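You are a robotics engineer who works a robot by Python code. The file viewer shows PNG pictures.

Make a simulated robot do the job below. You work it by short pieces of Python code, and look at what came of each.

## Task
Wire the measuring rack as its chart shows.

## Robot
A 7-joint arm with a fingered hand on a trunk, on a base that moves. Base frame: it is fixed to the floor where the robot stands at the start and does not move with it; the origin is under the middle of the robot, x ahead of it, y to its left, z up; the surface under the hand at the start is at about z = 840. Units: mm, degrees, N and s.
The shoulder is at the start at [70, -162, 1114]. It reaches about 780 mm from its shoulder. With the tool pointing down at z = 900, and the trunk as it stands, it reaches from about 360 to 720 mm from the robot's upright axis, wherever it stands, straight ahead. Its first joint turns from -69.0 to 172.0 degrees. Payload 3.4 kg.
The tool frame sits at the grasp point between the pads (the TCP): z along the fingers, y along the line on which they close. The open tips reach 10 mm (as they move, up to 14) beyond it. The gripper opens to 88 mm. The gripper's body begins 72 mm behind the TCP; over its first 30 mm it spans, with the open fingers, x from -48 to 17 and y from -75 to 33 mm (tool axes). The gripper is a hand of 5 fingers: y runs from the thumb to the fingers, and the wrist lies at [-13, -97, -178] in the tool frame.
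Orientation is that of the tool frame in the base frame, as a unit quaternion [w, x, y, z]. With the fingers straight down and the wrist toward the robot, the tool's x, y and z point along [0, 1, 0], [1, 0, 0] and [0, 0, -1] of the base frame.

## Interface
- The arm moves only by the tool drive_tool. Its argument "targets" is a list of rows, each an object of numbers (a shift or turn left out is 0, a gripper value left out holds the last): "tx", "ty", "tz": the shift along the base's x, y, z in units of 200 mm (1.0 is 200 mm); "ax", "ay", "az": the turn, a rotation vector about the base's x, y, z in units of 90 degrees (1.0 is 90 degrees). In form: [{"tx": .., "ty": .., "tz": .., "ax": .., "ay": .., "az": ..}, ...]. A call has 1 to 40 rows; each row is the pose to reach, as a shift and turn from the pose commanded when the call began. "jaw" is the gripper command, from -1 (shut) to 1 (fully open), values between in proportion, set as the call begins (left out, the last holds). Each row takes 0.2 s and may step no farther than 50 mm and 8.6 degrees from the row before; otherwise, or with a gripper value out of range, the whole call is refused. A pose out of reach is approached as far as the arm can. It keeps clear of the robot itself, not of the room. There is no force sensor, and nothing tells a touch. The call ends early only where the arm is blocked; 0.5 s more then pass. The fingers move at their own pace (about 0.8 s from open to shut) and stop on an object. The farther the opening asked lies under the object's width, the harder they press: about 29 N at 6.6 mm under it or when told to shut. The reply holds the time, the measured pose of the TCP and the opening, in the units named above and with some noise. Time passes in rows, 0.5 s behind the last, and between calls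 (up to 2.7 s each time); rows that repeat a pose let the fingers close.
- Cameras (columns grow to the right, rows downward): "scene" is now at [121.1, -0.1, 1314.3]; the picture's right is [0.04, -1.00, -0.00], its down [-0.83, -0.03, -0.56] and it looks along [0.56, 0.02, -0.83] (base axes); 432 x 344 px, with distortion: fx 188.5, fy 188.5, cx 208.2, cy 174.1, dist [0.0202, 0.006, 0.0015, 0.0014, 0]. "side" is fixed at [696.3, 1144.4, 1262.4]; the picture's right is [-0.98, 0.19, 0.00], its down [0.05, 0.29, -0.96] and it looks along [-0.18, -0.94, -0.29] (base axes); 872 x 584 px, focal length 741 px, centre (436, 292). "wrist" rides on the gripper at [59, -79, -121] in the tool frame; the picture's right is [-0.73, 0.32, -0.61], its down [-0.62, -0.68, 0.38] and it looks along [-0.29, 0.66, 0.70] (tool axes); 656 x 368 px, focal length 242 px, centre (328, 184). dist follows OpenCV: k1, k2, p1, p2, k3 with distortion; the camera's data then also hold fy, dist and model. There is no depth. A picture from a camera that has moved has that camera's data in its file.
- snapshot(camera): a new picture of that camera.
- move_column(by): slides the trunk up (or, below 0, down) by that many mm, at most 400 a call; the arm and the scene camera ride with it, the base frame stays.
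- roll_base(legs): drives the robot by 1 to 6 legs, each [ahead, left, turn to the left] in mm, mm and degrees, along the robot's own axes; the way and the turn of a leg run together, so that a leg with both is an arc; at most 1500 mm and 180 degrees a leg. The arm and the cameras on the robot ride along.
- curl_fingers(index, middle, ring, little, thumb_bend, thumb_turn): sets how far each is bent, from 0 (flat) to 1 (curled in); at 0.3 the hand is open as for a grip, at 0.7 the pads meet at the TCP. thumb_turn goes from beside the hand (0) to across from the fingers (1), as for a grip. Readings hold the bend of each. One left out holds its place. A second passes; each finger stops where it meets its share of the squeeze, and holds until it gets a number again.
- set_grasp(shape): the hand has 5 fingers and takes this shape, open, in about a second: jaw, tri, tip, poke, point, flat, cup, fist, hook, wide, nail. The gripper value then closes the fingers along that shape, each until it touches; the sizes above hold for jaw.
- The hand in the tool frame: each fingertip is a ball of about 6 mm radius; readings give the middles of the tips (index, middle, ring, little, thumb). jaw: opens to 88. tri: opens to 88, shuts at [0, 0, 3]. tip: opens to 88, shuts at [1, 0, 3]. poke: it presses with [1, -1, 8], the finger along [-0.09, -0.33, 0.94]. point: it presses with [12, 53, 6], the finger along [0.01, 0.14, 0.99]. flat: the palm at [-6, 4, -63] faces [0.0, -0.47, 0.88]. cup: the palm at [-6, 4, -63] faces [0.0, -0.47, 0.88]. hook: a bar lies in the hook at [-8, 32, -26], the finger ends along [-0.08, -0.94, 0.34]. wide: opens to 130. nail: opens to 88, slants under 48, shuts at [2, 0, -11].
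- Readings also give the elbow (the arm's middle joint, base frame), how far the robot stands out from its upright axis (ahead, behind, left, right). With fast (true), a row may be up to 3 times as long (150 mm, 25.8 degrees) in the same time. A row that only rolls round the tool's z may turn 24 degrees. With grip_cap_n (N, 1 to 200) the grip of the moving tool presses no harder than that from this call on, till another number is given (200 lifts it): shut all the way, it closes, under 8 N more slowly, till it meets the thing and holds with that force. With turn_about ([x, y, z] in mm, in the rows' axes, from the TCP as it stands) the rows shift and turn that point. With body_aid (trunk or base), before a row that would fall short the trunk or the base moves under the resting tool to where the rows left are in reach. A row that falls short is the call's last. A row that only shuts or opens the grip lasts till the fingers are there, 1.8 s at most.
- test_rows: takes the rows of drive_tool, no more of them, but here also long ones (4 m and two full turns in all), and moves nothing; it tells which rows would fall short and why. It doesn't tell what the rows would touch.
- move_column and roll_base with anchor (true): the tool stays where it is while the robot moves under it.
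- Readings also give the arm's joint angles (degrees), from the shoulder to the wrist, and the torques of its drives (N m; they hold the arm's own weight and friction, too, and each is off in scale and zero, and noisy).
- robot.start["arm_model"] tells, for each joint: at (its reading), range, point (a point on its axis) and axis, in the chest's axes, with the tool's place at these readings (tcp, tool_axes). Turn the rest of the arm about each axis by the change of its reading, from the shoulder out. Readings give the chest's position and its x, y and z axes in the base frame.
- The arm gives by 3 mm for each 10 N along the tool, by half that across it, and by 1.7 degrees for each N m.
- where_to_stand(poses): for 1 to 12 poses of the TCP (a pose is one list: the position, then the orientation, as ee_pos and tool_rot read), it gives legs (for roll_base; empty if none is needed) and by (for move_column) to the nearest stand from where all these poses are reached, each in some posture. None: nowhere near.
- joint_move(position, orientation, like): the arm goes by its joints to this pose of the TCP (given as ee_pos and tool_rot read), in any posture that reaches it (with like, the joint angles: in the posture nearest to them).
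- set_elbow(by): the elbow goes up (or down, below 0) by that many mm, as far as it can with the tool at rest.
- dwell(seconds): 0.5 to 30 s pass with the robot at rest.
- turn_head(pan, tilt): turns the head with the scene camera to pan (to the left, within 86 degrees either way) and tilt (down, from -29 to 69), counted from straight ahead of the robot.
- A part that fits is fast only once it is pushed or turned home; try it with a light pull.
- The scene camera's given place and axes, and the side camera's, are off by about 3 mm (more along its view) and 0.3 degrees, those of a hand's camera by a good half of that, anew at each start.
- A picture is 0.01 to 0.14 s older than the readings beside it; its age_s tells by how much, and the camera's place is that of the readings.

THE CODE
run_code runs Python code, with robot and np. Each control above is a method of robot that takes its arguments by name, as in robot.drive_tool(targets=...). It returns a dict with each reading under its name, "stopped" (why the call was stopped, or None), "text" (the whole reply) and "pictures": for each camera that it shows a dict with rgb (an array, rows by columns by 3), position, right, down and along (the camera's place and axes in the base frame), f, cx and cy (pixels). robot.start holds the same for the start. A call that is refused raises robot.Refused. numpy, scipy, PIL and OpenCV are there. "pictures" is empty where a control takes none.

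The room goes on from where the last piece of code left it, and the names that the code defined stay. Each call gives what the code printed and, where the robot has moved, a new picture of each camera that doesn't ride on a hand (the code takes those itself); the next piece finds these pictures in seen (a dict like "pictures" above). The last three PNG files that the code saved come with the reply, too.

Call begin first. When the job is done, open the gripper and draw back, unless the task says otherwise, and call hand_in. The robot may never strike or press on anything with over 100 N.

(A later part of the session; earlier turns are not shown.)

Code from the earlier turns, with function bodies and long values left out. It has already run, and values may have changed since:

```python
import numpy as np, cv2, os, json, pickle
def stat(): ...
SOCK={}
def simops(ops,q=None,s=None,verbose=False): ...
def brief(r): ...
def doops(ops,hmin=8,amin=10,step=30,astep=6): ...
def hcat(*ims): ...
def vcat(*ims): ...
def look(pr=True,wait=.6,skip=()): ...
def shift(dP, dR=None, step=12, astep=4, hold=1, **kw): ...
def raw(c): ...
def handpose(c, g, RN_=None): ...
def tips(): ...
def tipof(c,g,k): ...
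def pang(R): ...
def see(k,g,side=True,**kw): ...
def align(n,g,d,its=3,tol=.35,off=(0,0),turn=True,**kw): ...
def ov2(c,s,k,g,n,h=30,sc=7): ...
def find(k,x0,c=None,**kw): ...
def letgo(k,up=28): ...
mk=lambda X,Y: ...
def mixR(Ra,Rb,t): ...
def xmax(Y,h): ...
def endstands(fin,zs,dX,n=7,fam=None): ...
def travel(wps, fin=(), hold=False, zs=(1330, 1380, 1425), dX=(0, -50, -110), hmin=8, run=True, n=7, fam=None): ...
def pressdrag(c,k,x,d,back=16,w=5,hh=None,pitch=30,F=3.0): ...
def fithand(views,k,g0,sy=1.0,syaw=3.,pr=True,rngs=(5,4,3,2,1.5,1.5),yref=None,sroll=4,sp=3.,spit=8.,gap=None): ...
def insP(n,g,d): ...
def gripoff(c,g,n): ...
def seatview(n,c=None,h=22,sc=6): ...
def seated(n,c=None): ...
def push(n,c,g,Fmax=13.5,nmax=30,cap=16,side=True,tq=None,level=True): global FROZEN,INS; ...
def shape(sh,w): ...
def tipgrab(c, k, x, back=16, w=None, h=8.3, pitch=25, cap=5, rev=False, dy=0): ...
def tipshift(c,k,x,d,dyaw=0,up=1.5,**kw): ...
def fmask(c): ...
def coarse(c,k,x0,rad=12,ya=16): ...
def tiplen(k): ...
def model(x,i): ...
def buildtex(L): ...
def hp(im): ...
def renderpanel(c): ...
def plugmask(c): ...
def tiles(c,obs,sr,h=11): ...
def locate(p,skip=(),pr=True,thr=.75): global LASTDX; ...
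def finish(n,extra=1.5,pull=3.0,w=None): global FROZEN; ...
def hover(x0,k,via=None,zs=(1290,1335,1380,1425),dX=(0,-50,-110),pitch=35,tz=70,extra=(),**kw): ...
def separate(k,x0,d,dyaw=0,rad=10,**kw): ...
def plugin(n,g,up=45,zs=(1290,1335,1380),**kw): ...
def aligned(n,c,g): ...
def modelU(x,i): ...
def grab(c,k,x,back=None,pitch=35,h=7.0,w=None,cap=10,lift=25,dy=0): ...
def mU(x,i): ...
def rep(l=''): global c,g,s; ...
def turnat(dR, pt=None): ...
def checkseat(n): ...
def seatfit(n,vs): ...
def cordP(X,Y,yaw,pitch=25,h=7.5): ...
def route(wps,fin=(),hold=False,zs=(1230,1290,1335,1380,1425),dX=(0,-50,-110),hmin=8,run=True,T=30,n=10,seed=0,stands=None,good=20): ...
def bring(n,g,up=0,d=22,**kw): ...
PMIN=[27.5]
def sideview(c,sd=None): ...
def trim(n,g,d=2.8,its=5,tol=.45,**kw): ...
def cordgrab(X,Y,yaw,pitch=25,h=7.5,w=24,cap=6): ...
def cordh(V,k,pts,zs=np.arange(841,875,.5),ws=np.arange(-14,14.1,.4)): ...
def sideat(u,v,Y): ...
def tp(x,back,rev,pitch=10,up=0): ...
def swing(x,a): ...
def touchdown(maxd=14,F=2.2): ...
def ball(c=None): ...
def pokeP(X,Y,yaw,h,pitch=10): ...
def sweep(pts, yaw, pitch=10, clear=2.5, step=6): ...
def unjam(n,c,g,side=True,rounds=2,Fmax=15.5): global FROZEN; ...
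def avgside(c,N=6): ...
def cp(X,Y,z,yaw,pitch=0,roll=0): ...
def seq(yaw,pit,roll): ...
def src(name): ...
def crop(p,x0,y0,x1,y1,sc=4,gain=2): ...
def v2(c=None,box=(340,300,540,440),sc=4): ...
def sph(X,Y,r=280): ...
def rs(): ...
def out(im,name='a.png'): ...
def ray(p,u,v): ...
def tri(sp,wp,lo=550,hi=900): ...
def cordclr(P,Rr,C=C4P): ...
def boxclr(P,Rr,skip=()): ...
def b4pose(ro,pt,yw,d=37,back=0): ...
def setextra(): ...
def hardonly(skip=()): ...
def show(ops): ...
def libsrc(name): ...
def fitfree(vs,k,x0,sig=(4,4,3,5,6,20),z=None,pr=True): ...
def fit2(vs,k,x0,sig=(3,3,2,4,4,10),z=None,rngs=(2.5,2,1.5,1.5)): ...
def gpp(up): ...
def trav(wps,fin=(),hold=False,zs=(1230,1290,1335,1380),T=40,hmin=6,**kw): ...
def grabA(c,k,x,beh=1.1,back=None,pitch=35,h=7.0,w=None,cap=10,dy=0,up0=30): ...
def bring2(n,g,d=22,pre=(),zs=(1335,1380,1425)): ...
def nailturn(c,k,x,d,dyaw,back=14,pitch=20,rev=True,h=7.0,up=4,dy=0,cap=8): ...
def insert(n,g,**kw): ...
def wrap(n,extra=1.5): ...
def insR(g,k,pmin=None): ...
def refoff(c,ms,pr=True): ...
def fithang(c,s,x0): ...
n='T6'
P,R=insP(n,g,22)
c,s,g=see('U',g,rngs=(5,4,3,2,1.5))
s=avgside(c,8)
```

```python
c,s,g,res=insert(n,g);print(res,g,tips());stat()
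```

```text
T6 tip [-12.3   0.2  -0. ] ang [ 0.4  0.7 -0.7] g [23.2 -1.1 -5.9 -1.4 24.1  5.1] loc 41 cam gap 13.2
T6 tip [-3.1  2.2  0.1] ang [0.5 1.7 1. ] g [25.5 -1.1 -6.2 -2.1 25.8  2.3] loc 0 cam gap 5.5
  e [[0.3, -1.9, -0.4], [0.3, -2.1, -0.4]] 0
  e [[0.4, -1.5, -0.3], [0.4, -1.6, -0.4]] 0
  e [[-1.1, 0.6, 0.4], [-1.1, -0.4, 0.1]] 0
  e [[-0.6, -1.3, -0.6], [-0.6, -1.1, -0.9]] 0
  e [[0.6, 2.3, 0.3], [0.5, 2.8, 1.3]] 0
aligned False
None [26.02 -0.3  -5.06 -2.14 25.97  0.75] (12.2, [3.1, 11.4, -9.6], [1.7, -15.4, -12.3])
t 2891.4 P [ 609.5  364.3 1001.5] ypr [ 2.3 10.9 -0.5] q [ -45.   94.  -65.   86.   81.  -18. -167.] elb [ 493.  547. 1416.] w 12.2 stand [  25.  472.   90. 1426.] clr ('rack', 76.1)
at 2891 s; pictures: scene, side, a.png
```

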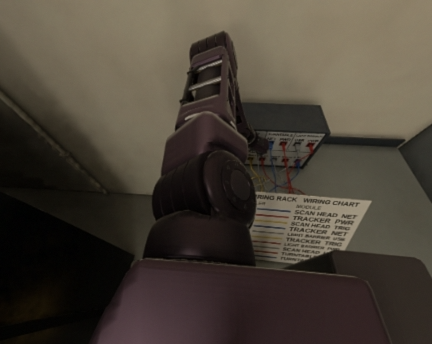

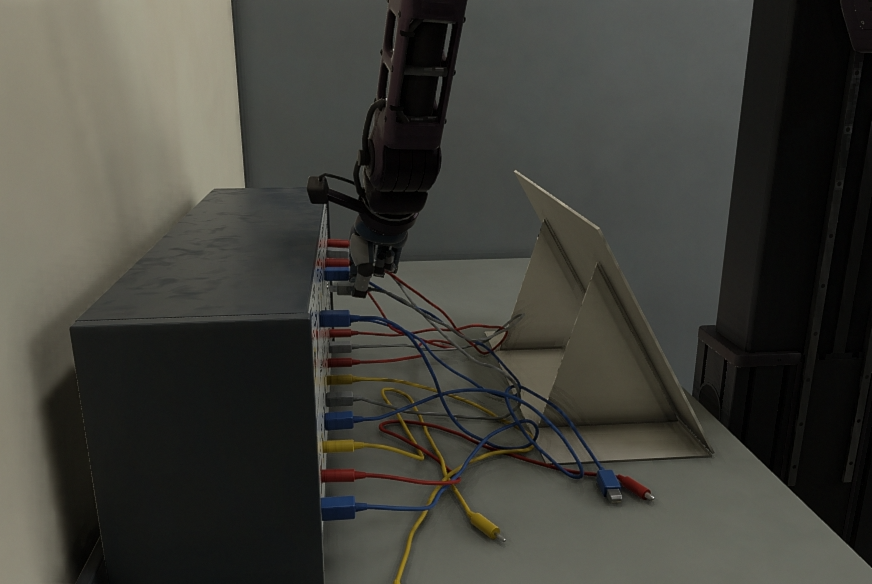

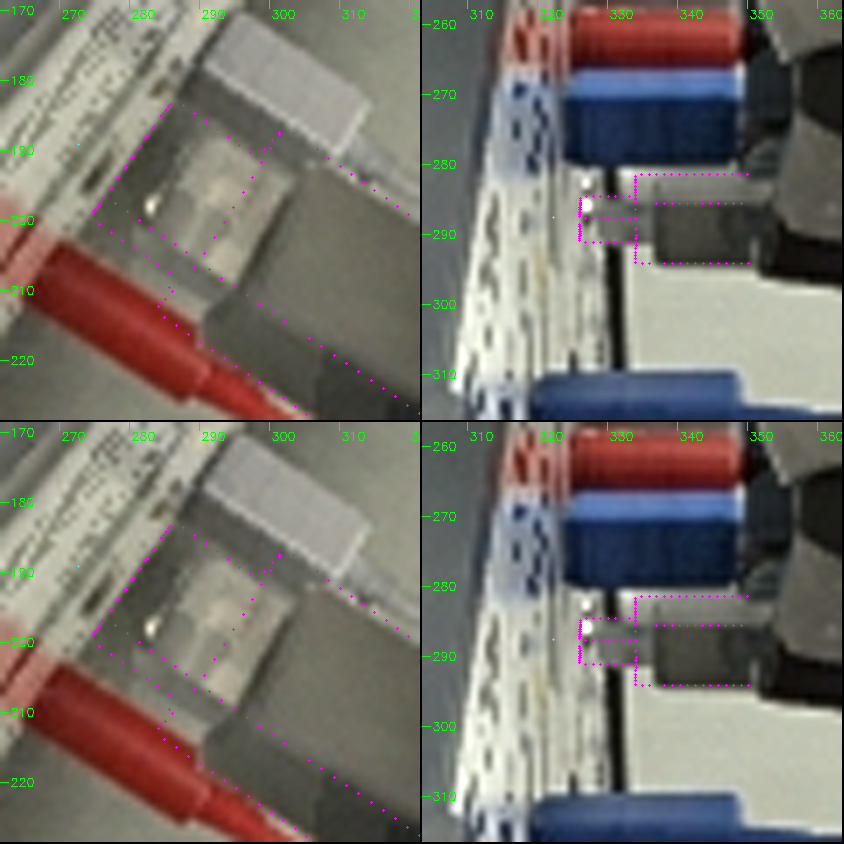

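```python
shift([-12,0,0],step=6)
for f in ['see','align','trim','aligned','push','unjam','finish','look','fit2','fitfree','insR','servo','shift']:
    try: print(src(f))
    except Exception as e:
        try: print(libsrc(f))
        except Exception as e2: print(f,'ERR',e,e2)
c=look();s=avgside(c,6)
out(hcat(crop(c,0,0,656,368,1.3,1.5),crop(s,300,160,420,320,4,1.8)))
```

```text
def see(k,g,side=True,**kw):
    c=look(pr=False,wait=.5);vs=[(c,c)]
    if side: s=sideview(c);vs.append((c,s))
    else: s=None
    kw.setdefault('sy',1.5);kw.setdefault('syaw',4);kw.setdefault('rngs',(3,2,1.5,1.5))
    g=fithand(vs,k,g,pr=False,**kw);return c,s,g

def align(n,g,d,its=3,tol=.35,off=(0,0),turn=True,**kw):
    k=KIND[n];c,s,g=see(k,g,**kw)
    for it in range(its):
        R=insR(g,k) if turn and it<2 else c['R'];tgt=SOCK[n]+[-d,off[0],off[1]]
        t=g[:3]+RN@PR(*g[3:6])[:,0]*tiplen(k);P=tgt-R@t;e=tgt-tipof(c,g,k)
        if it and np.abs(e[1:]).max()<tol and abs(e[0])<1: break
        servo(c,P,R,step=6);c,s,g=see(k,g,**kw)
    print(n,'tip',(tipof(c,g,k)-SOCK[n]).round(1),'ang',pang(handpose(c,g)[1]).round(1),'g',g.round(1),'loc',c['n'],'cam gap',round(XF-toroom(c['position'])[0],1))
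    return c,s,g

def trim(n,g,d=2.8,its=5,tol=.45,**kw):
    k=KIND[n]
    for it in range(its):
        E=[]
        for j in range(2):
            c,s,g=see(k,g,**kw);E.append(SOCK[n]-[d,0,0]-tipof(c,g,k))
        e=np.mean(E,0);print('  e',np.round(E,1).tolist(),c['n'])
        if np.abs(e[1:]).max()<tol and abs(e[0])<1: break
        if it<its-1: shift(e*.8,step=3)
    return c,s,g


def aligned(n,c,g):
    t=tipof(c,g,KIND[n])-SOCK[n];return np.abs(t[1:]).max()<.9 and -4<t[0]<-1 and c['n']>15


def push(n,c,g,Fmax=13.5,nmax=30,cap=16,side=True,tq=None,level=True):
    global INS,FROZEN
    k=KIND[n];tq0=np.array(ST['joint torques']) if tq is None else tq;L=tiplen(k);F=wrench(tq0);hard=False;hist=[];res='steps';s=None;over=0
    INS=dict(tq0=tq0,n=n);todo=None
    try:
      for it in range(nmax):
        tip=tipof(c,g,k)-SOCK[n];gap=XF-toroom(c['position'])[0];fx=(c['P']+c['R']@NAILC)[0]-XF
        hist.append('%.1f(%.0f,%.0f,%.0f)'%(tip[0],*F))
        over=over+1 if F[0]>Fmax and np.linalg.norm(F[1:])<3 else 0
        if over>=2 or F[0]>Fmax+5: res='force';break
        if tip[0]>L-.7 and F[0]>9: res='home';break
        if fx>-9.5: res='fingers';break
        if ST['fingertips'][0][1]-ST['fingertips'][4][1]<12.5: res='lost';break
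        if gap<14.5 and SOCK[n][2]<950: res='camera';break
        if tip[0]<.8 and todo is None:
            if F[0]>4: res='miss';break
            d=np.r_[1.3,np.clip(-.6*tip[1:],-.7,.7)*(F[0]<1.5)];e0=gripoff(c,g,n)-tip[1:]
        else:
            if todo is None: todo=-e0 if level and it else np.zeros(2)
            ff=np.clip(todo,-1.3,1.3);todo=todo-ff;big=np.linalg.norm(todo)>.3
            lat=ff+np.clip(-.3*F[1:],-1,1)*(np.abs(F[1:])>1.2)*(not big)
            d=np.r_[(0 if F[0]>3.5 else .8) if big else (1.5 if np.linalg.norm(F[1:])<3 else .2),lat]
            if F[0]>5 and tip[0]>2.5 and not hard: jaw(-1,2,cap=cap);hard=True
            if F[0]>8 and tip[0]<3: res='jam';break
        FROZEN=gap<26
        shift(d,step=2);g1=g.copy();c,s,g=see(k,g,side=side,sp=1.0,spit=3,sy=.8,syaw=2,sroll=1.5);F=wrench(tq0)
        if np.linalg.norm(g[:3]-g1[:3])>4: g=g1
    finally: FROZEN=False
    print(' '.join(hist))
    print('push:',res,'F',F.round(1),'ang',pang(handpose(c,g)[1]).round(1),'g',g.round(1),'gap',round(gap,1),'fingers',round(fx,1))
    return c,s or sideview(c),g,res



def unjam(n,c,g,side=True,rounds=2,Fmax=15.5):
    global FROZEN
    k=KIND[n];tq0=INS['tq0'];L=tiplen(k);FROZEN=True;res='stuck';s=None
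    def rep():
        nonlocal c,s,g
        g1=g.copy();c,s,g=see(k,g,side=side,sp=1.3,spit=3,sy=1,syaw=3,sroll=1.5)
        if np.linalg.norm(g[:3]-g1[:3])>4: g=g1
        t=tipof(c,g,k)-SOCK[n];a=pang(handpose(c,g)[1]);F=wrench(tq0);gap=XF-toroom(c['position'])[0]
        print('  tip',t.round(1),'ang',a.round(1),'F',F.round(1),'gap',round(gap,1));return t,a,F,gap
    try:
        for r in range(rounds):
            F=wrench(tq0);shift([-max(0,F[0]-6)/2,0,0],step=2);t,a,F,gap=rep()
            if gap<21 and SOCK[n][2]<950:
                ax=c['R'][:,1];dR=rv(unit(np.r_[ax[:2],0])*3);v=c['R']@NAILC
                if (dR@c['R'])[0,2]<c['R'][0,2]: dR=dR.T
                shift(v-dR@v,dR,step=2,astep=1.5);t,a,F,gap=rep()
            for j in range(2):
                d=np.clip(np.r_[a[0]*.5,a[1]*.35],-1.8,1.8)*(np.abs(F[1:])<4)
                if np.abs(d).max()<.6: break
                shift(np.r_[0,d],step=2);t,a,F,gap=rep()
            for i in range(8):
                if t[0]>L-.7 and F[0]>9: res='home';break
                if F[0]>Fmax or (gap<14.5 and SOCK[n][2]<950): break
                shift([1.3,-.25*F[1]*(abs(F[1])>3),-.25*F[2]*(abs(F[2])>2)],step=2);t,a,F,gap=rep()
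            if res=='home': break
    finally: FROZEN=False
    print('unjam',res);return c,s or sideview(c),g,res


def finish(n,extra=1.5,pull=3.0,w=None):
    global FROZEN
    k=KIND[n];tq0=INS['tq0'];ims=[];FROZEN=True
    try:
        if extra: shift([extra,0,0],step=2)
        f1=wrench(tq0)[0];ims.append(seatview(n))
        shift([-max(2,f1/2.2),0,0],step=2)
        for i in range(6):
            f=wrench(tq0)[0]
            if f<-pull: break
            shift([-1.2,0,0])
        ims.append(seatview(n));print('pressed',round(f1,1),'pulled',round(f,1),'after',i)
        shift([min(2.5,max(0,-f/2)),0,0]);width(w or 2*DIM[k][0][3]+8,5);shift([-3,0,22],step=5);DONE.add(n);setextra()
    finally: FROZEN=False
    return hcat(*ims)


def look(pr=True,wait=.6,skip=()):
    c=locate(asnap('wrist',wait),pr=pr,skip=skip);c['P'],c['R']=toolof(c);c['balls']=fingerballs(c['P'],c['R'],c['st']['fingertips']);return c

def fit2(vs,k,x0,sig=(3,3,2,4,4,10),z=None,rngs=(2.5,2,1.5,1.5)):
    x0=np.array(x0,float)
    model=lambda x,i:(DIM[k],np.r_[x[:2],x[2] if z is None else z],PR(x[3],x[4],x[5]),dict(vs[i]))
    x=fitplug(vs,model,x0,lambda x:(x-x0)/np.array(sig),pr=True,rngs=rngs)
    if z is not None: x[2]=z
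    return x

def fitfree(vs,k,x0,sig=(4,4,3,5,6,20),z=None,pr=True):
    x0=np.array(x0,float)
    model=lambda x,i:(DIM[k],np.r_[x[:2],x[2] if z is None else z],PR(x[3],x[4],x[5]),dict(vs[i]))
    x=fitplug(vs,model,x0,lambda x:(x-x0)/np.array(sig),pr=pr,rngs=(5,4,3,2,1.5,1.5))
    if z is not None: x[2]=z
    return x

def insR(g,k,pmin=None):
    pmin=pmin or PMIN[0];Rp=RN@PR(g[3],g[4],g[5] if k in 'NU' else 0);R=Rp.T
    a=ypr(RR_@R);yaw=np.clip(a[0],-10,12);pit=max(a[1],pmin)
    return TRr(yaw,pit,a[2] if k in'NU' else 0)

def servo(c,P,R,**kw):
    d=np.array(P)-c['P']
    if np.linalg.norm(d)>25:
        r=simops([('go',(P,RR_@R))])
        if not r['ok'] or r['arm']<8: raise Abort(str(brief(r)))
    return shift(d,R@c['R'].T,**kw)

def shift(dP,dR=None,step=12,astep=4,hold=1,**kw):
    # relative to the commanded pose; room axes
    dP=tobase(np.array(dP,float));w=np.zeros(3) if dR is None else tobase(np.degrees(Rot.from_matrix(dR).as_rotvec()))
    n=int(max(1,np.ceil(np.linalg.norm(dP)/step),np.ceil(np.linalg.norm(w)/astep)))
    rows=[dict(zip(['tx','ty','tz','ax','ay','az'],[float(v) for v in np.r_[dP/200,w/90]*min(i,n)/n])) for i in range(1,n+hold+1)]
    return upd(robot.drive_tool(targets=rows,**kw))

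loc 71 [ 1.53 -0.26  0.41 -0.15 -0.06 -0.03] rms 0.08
at 2893 s; pictures: scene, side, a.png
```

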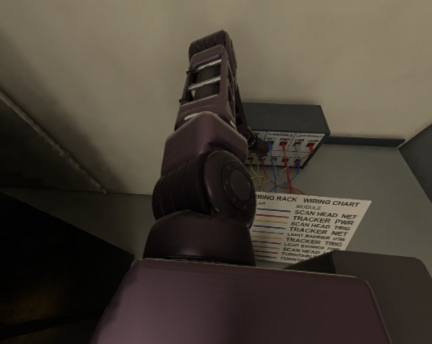

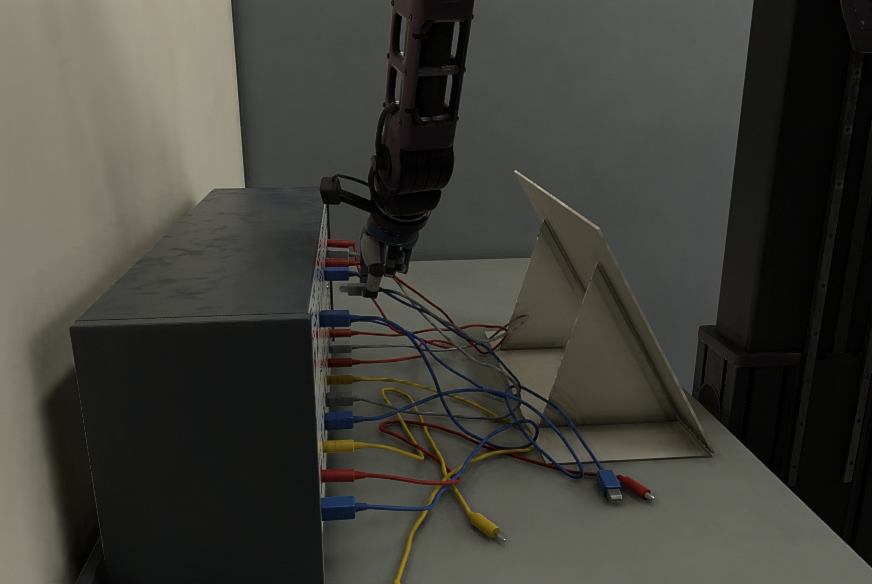

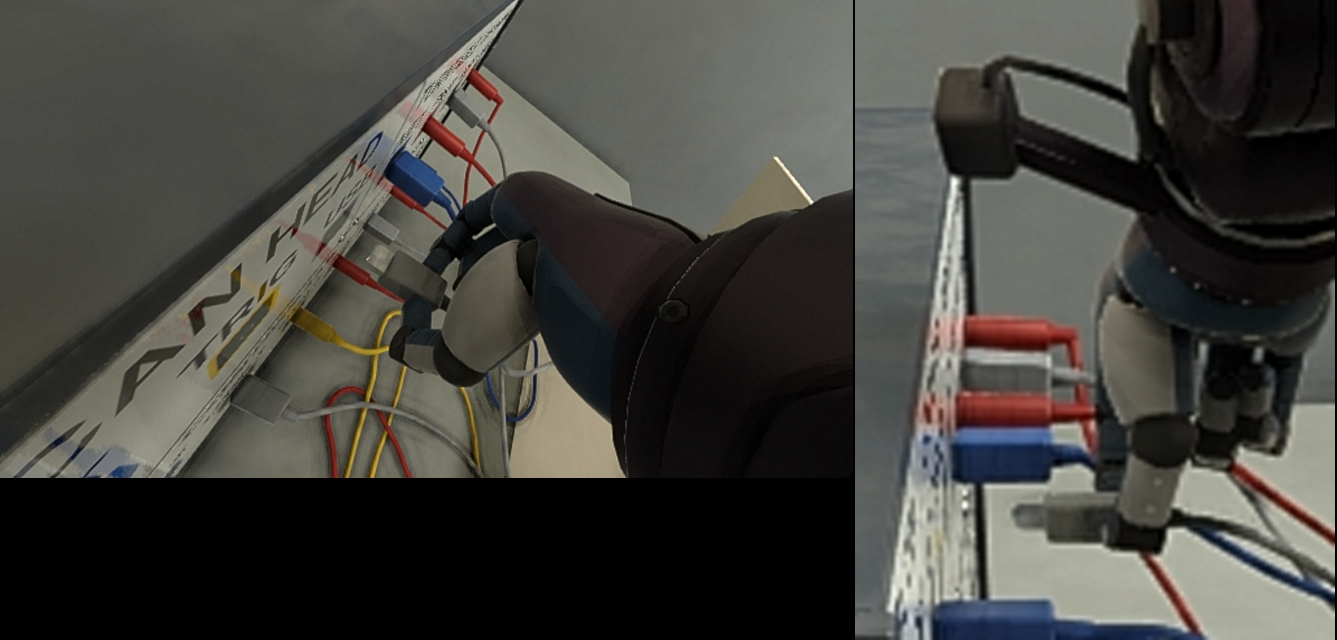

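```python
ims=[]
for g0 in ([23.2,-1.1,-5.9,-1.4,24.1,3],[22,-1.1,-5.9,-1.4,22,2],[21.5,-1.5,-5,-1.4,24.1,1]):
    g1=fithand([(c,c),(c,s)],'U',np.array(g0,float),pr=True,sy=1.5,syaw=4,rngs=(3,2,1.5,1.5))
    print(g1.round(1),(tipof(c,g1,'U')-SOCK[n]).round(1),pang(handpose(c,g1)[1]).round(1));ims.append(ov2(c,s,'U',g1,n))
print(tips())
out(vcat(*ims))
```

```text
fit n [119, 107] med 0.19
hold [22.9 -1.3 -6.4 -1.4 25.2  3.3] sd [0.1 0.1 0.2 0.6 0.7 0.7]
[22.9 -1.3 -6.4 -1.4 25.2  3.3] [-18.2  -0.4  -2.7] [1.1 1.1 2.1]
fit n [119, 107] med 0.19
hold [22.9 -1.3 -6.4 -1.4 25.2  3.3] sd [0.1 0.1 0.2 0.6 0.7 0.7]
[22.9 -1.3 -6.4 -1.4 25.2  3.3] [-18.2  -0.4  -2.7] [1.1 1.1 2.1]
fit n [117, 108] med 0.2
hold [22.9 -1.3 -6.4 -1.4 25.2  3.3] sd [0.1 0.1 0.2 0.6 0.7 0.7]
[22.9 -1.3 -6.4 -1.4 25.2  3.3] [-18.2  -0.4  -2.7] [1.1 1.1 2.1]
(12.1, [3.1, 11.4, -9.6], [1.7, -15.4, -12.3])
at 2893 s; pictures: a.png
```

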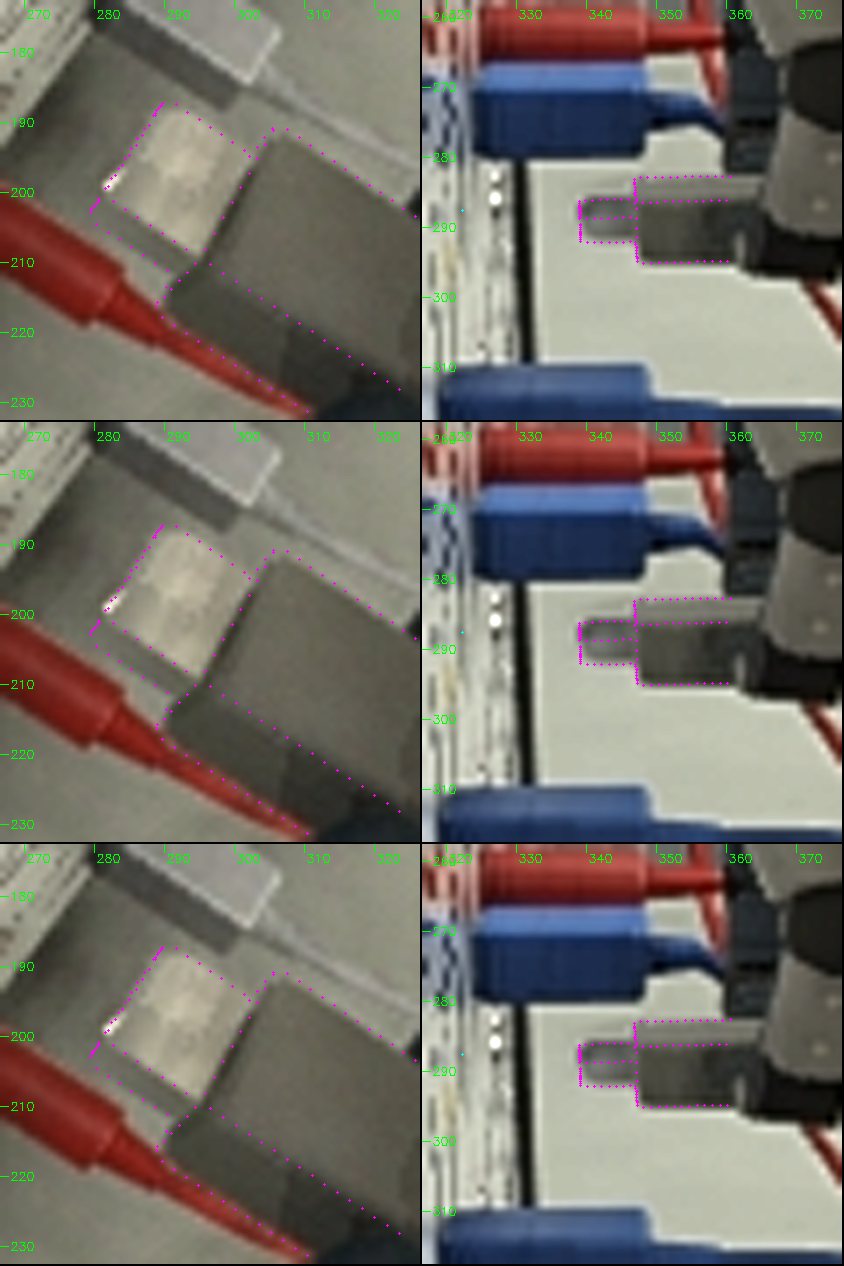

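```python
g=g1.copy()
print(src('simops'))
for ops in ([],[('anchor',25,440)],[('anchor',25,410)],[('anchor',25,380)],[('anchor',0,440)],[('anchor',-20,470)],[('acol',1390)],[('anchor',25,510)]):
    r=simops(ops+[('go',insP(n,g,15)),('go',insP(n,g,-12))]);print(ops,brief(r))
```

```text
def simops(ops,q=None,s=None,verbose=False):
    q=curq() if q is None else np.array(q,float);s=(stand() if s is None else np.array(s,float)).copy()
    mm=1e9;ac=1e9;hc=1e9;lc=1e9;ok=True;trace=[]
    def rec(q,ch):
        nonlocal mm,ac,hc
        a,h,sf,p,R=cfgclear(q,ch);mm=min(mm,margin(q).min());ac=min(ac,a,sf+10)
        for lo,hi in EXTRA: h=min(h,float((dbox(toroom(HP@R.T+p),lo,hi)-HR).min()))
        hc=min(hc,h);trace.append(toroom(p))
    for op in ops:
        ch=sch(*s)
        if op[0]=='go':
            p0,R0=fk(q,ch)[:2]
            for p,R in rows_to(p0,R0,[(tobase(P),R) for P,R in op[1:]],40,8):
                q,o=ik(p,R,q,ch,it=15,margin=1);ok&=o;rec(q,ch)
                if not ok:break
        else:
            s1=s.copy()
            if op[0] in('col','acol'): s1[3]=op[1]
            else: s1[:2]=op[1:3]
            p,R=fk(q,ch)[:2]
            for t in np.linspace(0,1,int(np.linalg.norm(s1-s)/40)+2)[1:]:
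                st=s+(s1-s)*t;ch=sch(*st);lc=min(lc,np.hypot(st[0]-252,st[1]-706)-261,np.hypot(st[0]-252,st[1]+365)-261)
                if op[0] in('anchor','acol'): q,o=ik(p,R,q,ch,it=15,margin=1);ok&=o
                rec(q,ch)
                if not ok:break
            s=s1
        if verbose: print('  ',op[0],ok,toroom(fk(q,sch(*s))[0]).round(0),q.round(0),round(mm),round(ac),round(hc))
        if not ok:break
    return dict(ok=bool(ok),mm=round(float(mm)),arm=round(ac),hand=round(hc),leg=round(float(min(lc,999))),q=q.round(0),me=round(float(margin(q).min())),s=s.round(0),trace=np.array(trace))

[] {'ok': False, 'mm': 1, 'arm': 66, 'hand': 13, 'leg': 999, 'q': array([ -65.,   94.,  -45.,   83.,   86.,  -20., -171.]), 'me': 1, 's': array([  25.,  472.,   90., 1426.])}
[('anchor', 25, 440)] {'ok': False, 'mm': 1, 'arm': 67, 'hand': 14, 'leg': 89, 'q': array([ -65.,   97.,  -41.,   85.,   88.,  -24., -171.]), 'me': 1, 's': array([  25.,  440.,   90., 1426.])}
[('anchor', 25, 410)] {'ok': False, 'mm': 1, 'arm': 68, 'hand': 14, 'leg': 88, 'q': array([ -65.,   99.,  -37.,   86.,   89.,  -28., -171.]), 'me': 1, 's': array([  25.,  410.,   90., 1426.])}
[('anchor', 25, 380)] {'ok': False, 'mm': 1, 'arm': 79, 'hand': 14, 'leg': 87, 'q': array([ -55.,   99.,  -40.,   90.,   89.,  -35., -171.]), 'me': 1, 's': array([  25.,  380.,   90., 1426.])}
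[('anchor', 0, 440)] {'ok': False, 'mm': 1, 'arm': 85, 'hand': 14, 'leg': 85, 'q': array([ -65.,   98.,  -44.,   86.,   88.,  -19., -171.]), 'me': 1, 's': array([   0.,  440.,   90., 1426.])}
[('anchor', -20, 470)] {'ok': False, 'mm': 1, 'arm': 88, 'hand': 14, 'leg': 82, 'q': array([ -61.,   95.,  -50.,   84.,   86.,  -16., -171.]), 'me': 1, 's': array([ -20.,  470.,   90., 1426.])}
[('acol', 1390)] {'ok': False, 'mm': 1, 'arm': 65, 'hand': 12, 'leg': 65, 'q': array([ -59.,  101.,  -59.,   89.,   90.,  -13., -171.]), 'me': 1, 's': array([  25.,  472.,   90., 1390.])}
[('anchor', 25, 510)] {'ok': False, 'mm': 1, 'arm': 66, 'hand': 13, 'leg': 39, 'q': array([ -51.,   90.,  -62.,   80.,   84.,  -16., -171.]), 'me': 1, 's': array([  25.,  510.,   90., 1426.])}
at 2893 s; pictures: none, as the robot has not moved
```

```python
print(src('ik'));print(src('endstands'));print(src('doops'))
print(robot.start['arm_model'].keys() if isinstance(robot.start['arm_model'],dict) else '')
print(LIM if 'LIM' in globals() else None)
for pm in (11,13,15,17):
    PMIN[0]=pm
    for ops in ([],[('anchor',25,440)],[('anchor',25,400)],[('anchor',25,350)],[('anchor',25,300)]):
        r=simops(ops+[('go',insP(n,g,15)),('go',insP(n,g,-12))]);print(pm,ops,r['ok'],r['mm'],r['arm'],r['q'])
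PMIN[0]=11
```

```text
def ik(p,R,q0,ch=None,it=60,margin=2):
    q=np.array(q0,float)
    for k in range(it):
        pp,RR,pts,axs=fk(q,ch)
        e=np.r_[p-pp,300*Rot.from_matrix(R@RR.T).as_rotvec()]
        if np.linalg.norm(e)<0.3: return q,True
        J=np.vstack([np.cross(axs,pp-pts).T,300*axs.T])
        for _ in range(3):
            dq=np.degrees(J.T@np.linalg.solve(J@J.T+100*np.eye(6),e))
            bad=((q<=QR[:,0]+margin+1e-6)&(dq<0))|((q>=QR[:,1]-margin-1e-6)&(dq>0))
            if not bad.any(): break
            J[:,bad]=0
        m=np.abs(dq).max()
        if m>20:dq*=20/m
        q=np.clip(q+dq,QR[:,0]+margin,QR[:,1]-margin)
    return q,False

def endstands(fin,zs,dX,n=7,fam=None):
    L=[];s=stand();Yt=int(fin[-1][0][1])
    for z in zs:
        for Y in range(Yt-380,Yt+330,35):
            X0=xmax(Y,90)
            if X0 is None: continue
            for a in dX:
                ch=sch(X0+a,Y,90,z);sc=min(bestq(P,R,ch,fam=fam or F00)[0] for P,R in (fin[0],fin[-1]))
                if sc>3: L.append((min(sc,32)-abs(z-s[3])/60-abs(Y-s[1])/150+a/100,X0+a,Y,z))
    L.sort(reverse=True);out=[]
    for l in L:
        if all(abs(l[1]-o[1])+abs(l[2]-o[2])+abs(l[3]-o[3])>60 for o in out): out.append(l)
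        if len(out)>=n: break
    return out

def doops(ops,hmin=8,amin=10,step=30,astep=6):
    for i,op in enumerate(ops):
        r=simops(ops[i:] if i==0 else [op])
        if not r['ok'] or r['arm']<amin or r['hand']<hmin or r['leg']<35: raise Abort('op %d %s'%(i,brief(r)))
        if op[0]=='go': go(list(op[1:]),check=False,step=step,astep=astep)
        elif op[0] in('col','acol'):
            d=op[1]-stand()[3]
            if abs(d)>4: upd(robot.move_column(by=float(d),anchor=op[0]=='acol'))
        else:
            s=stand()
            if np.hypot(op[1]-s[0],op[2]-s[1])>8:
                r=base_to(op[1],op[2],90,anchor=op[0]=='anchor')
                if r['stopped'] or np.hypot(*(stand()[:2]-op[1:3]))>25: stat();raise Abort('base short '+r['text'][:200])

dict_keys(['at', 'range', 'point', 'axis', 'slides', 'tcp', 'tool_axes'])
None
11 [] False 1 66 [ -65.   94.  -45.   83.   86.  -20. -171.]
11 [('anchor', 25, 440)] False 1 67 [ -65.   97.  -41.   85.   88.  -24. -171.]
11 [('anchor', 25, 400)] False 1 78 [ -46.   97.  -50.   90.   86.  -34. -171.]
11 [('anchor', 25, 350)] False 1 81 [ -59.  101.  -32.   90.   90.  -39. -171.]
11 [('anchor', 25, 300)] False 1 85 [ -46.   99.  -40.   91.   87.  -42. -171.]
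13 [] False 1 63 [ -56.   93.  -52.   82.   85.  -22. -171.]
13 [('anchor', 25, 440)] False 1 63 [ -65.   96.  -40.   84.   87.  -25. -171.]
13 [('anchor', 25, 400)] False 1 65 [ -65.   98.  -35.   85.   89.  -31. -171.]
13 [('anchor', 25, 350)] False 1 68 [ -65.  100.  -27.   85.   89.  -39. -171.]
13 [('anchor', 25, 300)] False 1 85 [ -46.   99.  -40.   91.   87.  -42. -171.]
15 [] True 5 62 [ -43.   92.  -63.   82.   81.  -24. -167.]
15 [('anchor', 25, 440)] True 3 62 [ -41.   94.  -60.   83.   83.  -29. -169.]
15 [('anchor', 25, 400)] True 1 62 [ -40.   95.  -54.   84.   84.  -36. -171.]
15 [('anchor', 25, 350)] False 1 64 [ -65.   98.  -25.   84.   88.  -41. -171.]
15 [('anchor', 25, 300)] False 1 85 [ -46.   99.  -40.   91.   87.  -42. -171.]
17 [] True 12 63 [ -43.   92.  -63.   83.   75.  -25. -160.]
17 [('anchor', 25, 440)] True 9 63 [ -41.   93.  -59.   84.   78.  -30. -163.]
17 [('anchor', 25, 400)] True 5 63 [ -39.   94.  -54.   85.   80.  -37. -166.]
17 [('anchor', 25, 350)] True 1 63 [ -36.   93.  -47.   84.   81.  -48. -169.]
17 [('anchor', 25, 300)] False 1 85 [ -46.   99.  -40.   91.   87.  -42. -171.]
at 2893 s; pictures: none, as the robot has not moved
```

```python
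PMIN[0]=16.5
doops([('go',insP(n,g,16))],hmin=3,step=6,astep=2)
c,s,g=align(n,g,12,its=2);c,s,g=align(n,g,4,its=3);c,s,g=trim(n,g)
print(aligned(n,c,g),tips());stat()
out(ov2(c,s,'U',g,n))
```

```text
T6 tip [-12.7  -0.3  -0.4] ang [-0.2  7.8  0.5] g [22.9 -0.8 -5.9 -2.  26.   4.4] loc 94 cam gap 23.7
T6 tip [-3.2  0.2 -0.2] ang [-0.8  7.2 -0.2] g [23.  -0.9 -6.  -3.3 25.3  4.5] loc 38 cam gap 15.1
  e [[0.4, -0.4, 0.3], [0.4, -0.4, 0.2]] 39
True (11.0, [2.3, 11.4, -10.0], [2.5, -14.9, -11.2])
t 2899.5 P [ 613.2  365.7 1000.5] ypr [ 1.6 16.8 -3.6] q [ -43.   93.  -64.   88.   67.  -27. -151.] elb [ 493.  544. 1409.] w 11.0 stand [  25.  472.   90. 1426.] clr ('rack', 78.1)
at 2899 s; pictures: scene, side, a.png
```

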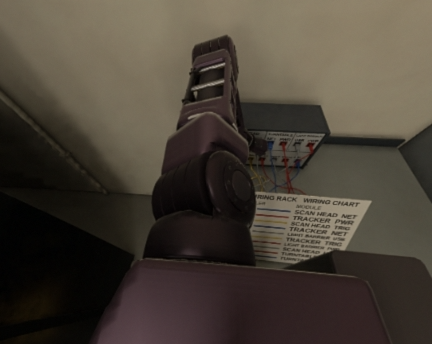

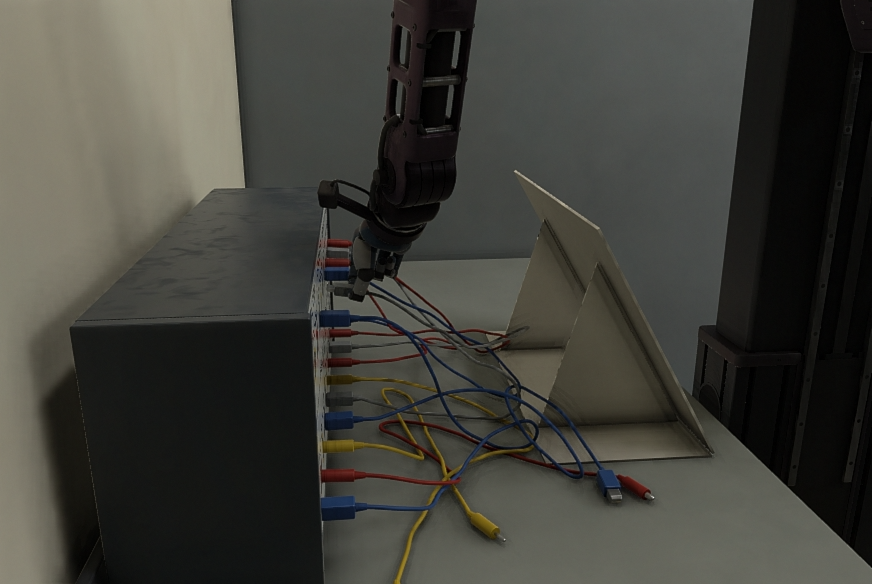

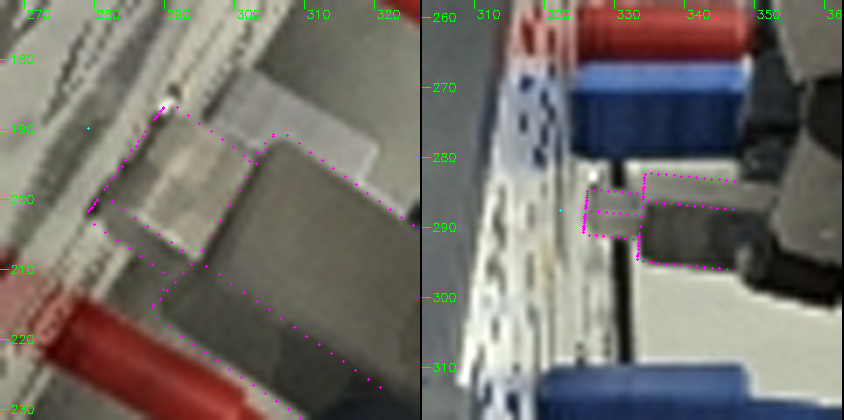

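```python
c,s,g,res=push(n,c,g)
if res=='force': c,s,g,res=unjam(n,c,g)
print(res,tips());stat();out(ov2(c,s,'U',g,n))
```

```text
-3.2(0,0,0) -1.6(0,-0,-1) -1.1(0,0,0) 0.7(-0,0,0) 0.9(-0,1,1) 2.2(2,-0,-1) 3.1(3,0,-1) 2.0(3,1,0) 2.7(4,1,1) 3.2(6,0,-0) 4.0(7,0,0) 4.4(9,0,-0) 4.7(10,0,-1) 6.1(12,1,-1) 9.4(9,0,0) 9.2(10,-1,-1) 9.0(13,-1,1) 8.8(15,-2,-1) 10.2(14,-0,0)
push: force F [14.2 -0.4  0.1] ang [ 1.7  0.2 -1.5] g [18.7 -2.4 -5.1  0.2 18.6  2.1] gap -2.7 fingers -17.3
  tip [10.1 -1.7 -0.1] ang [-0.3 -1.1 -1.1] F [6.8 0.6 1.2] gap -0.9
  tip [9.8 0.4 0.3] ang [-0.5 -1.8 -0.8] F [10.5 -0.3 -0.3] gap -1.3
unjam home
home (10.8, [3.2, 9.5, -10.4], [3.2, -13.4, -12.1])
t 2922.6 P [ 629.3  366.  1004.8] ypr [ 1.6 16.6 -3.5] q [ -43.   93.  -64.   83.   76.  -25. -162.] elb [ 492.  544. 1407.] w 10.8 stand [  23.  472.   90. 1425.] clr ('rack', 65.9)
at 2923 s; pictures: scene, side, a.png
```

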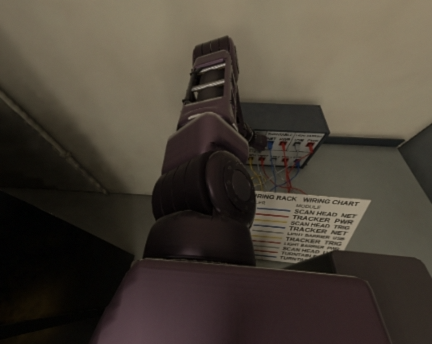

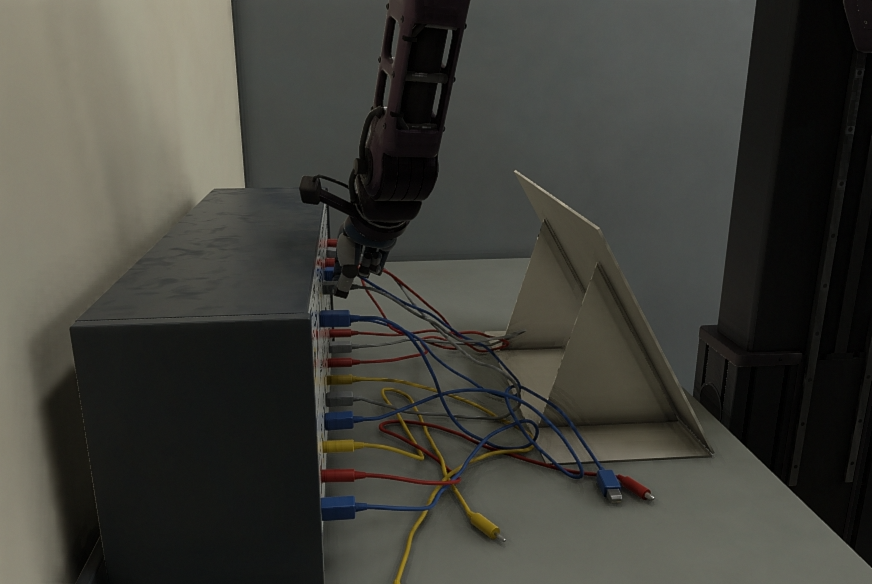

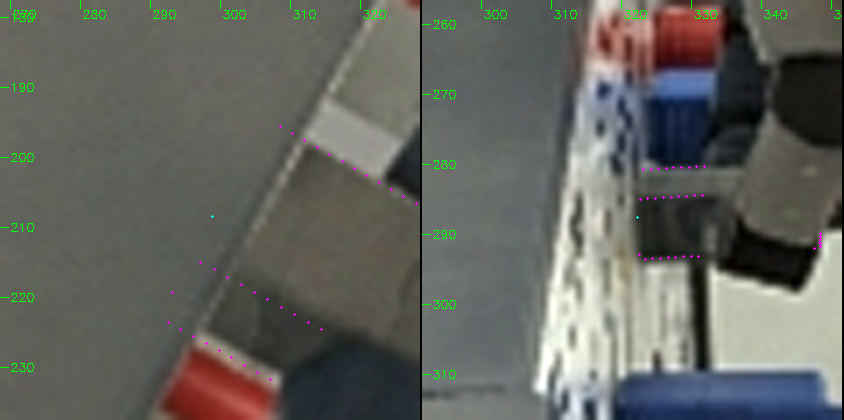

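```python
c,s=wrap(n)
```

```text
pressed 13.6 pulled -6.3 after 5
T6 seated [-0.8  0.6 -0.1 -1.7  2.1  0.1]
t 2937.0 P [ 576.2  320.5 1056.8] ypr [27.9 29.9  0.2] q [-38.  90. -92. 108. -12. -58. -83.] elb [ 493.  524. 1404.] w 25.7 stand [  25.  471.   90. 1425.] clr ('chart', 77.5)
T6 side [-0.2  0.  -0.9 -0.3  1.9  4.3] both [-0.6  0.5 -0.4 -1.3  2.2  2.6]
at 2938 s; pictures: scene, side, a.png
```

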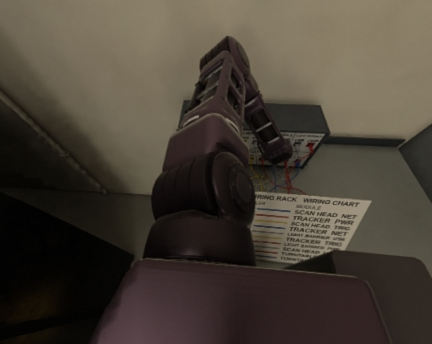

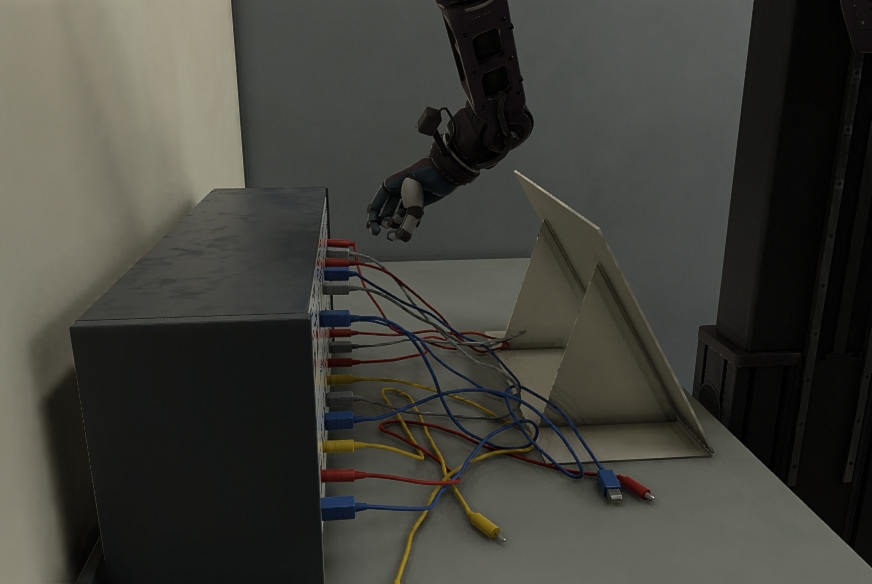

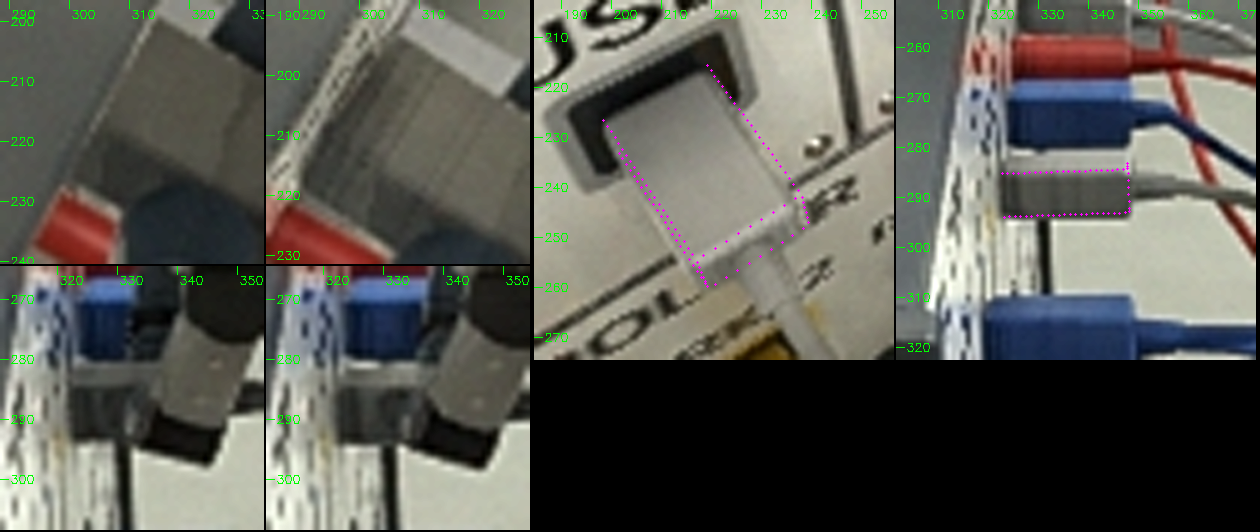

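```python
c=look();s=avgside(c,10)
for m in ['T6','T9','B5','B8','T4','T7','T8','T10']:
    print(m,'side',seatfit(m,[s]).round(1))
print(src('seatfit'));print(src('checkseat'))
out(crop(s,305,225,375,430,6,1.6))
```

```text
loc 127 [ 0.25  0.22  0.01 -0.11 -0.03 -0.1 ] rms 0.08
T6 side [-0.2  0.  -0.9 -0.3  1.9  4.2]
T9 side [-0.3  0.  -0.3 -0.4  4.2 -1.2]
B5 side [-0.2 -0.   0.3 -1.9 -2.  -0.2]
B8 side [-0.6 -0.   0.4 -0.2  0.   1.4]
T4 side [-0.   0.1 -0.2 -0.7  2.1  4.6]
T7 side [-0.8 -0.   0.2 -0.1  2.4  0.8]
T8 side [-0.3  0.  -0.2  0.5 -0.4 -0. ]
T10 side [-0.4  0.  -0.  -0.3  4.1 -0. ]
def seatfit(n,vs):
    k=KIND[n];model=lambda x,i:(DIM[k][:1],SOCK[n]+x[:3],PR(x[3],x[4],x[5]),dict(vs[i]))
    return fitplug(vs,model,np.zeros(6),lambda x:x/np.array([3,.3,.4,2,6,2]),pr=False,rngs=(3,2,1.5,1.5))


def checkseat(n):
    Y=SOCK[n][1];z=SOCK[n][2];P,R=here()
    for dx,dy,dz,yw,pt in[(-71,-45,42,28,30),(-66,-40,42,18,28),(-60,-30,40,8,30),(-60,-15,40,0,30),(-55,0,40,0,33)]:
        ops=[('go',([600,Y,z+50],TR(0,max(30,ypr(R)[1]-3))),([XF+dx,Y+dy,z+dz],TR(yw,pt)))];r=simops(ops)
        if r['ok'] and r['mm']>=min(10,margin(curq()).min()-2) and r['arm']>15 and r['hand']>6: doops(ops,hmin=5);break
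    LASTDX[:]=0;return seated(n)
at 2938 s; pictures: scene, side, a.png
```

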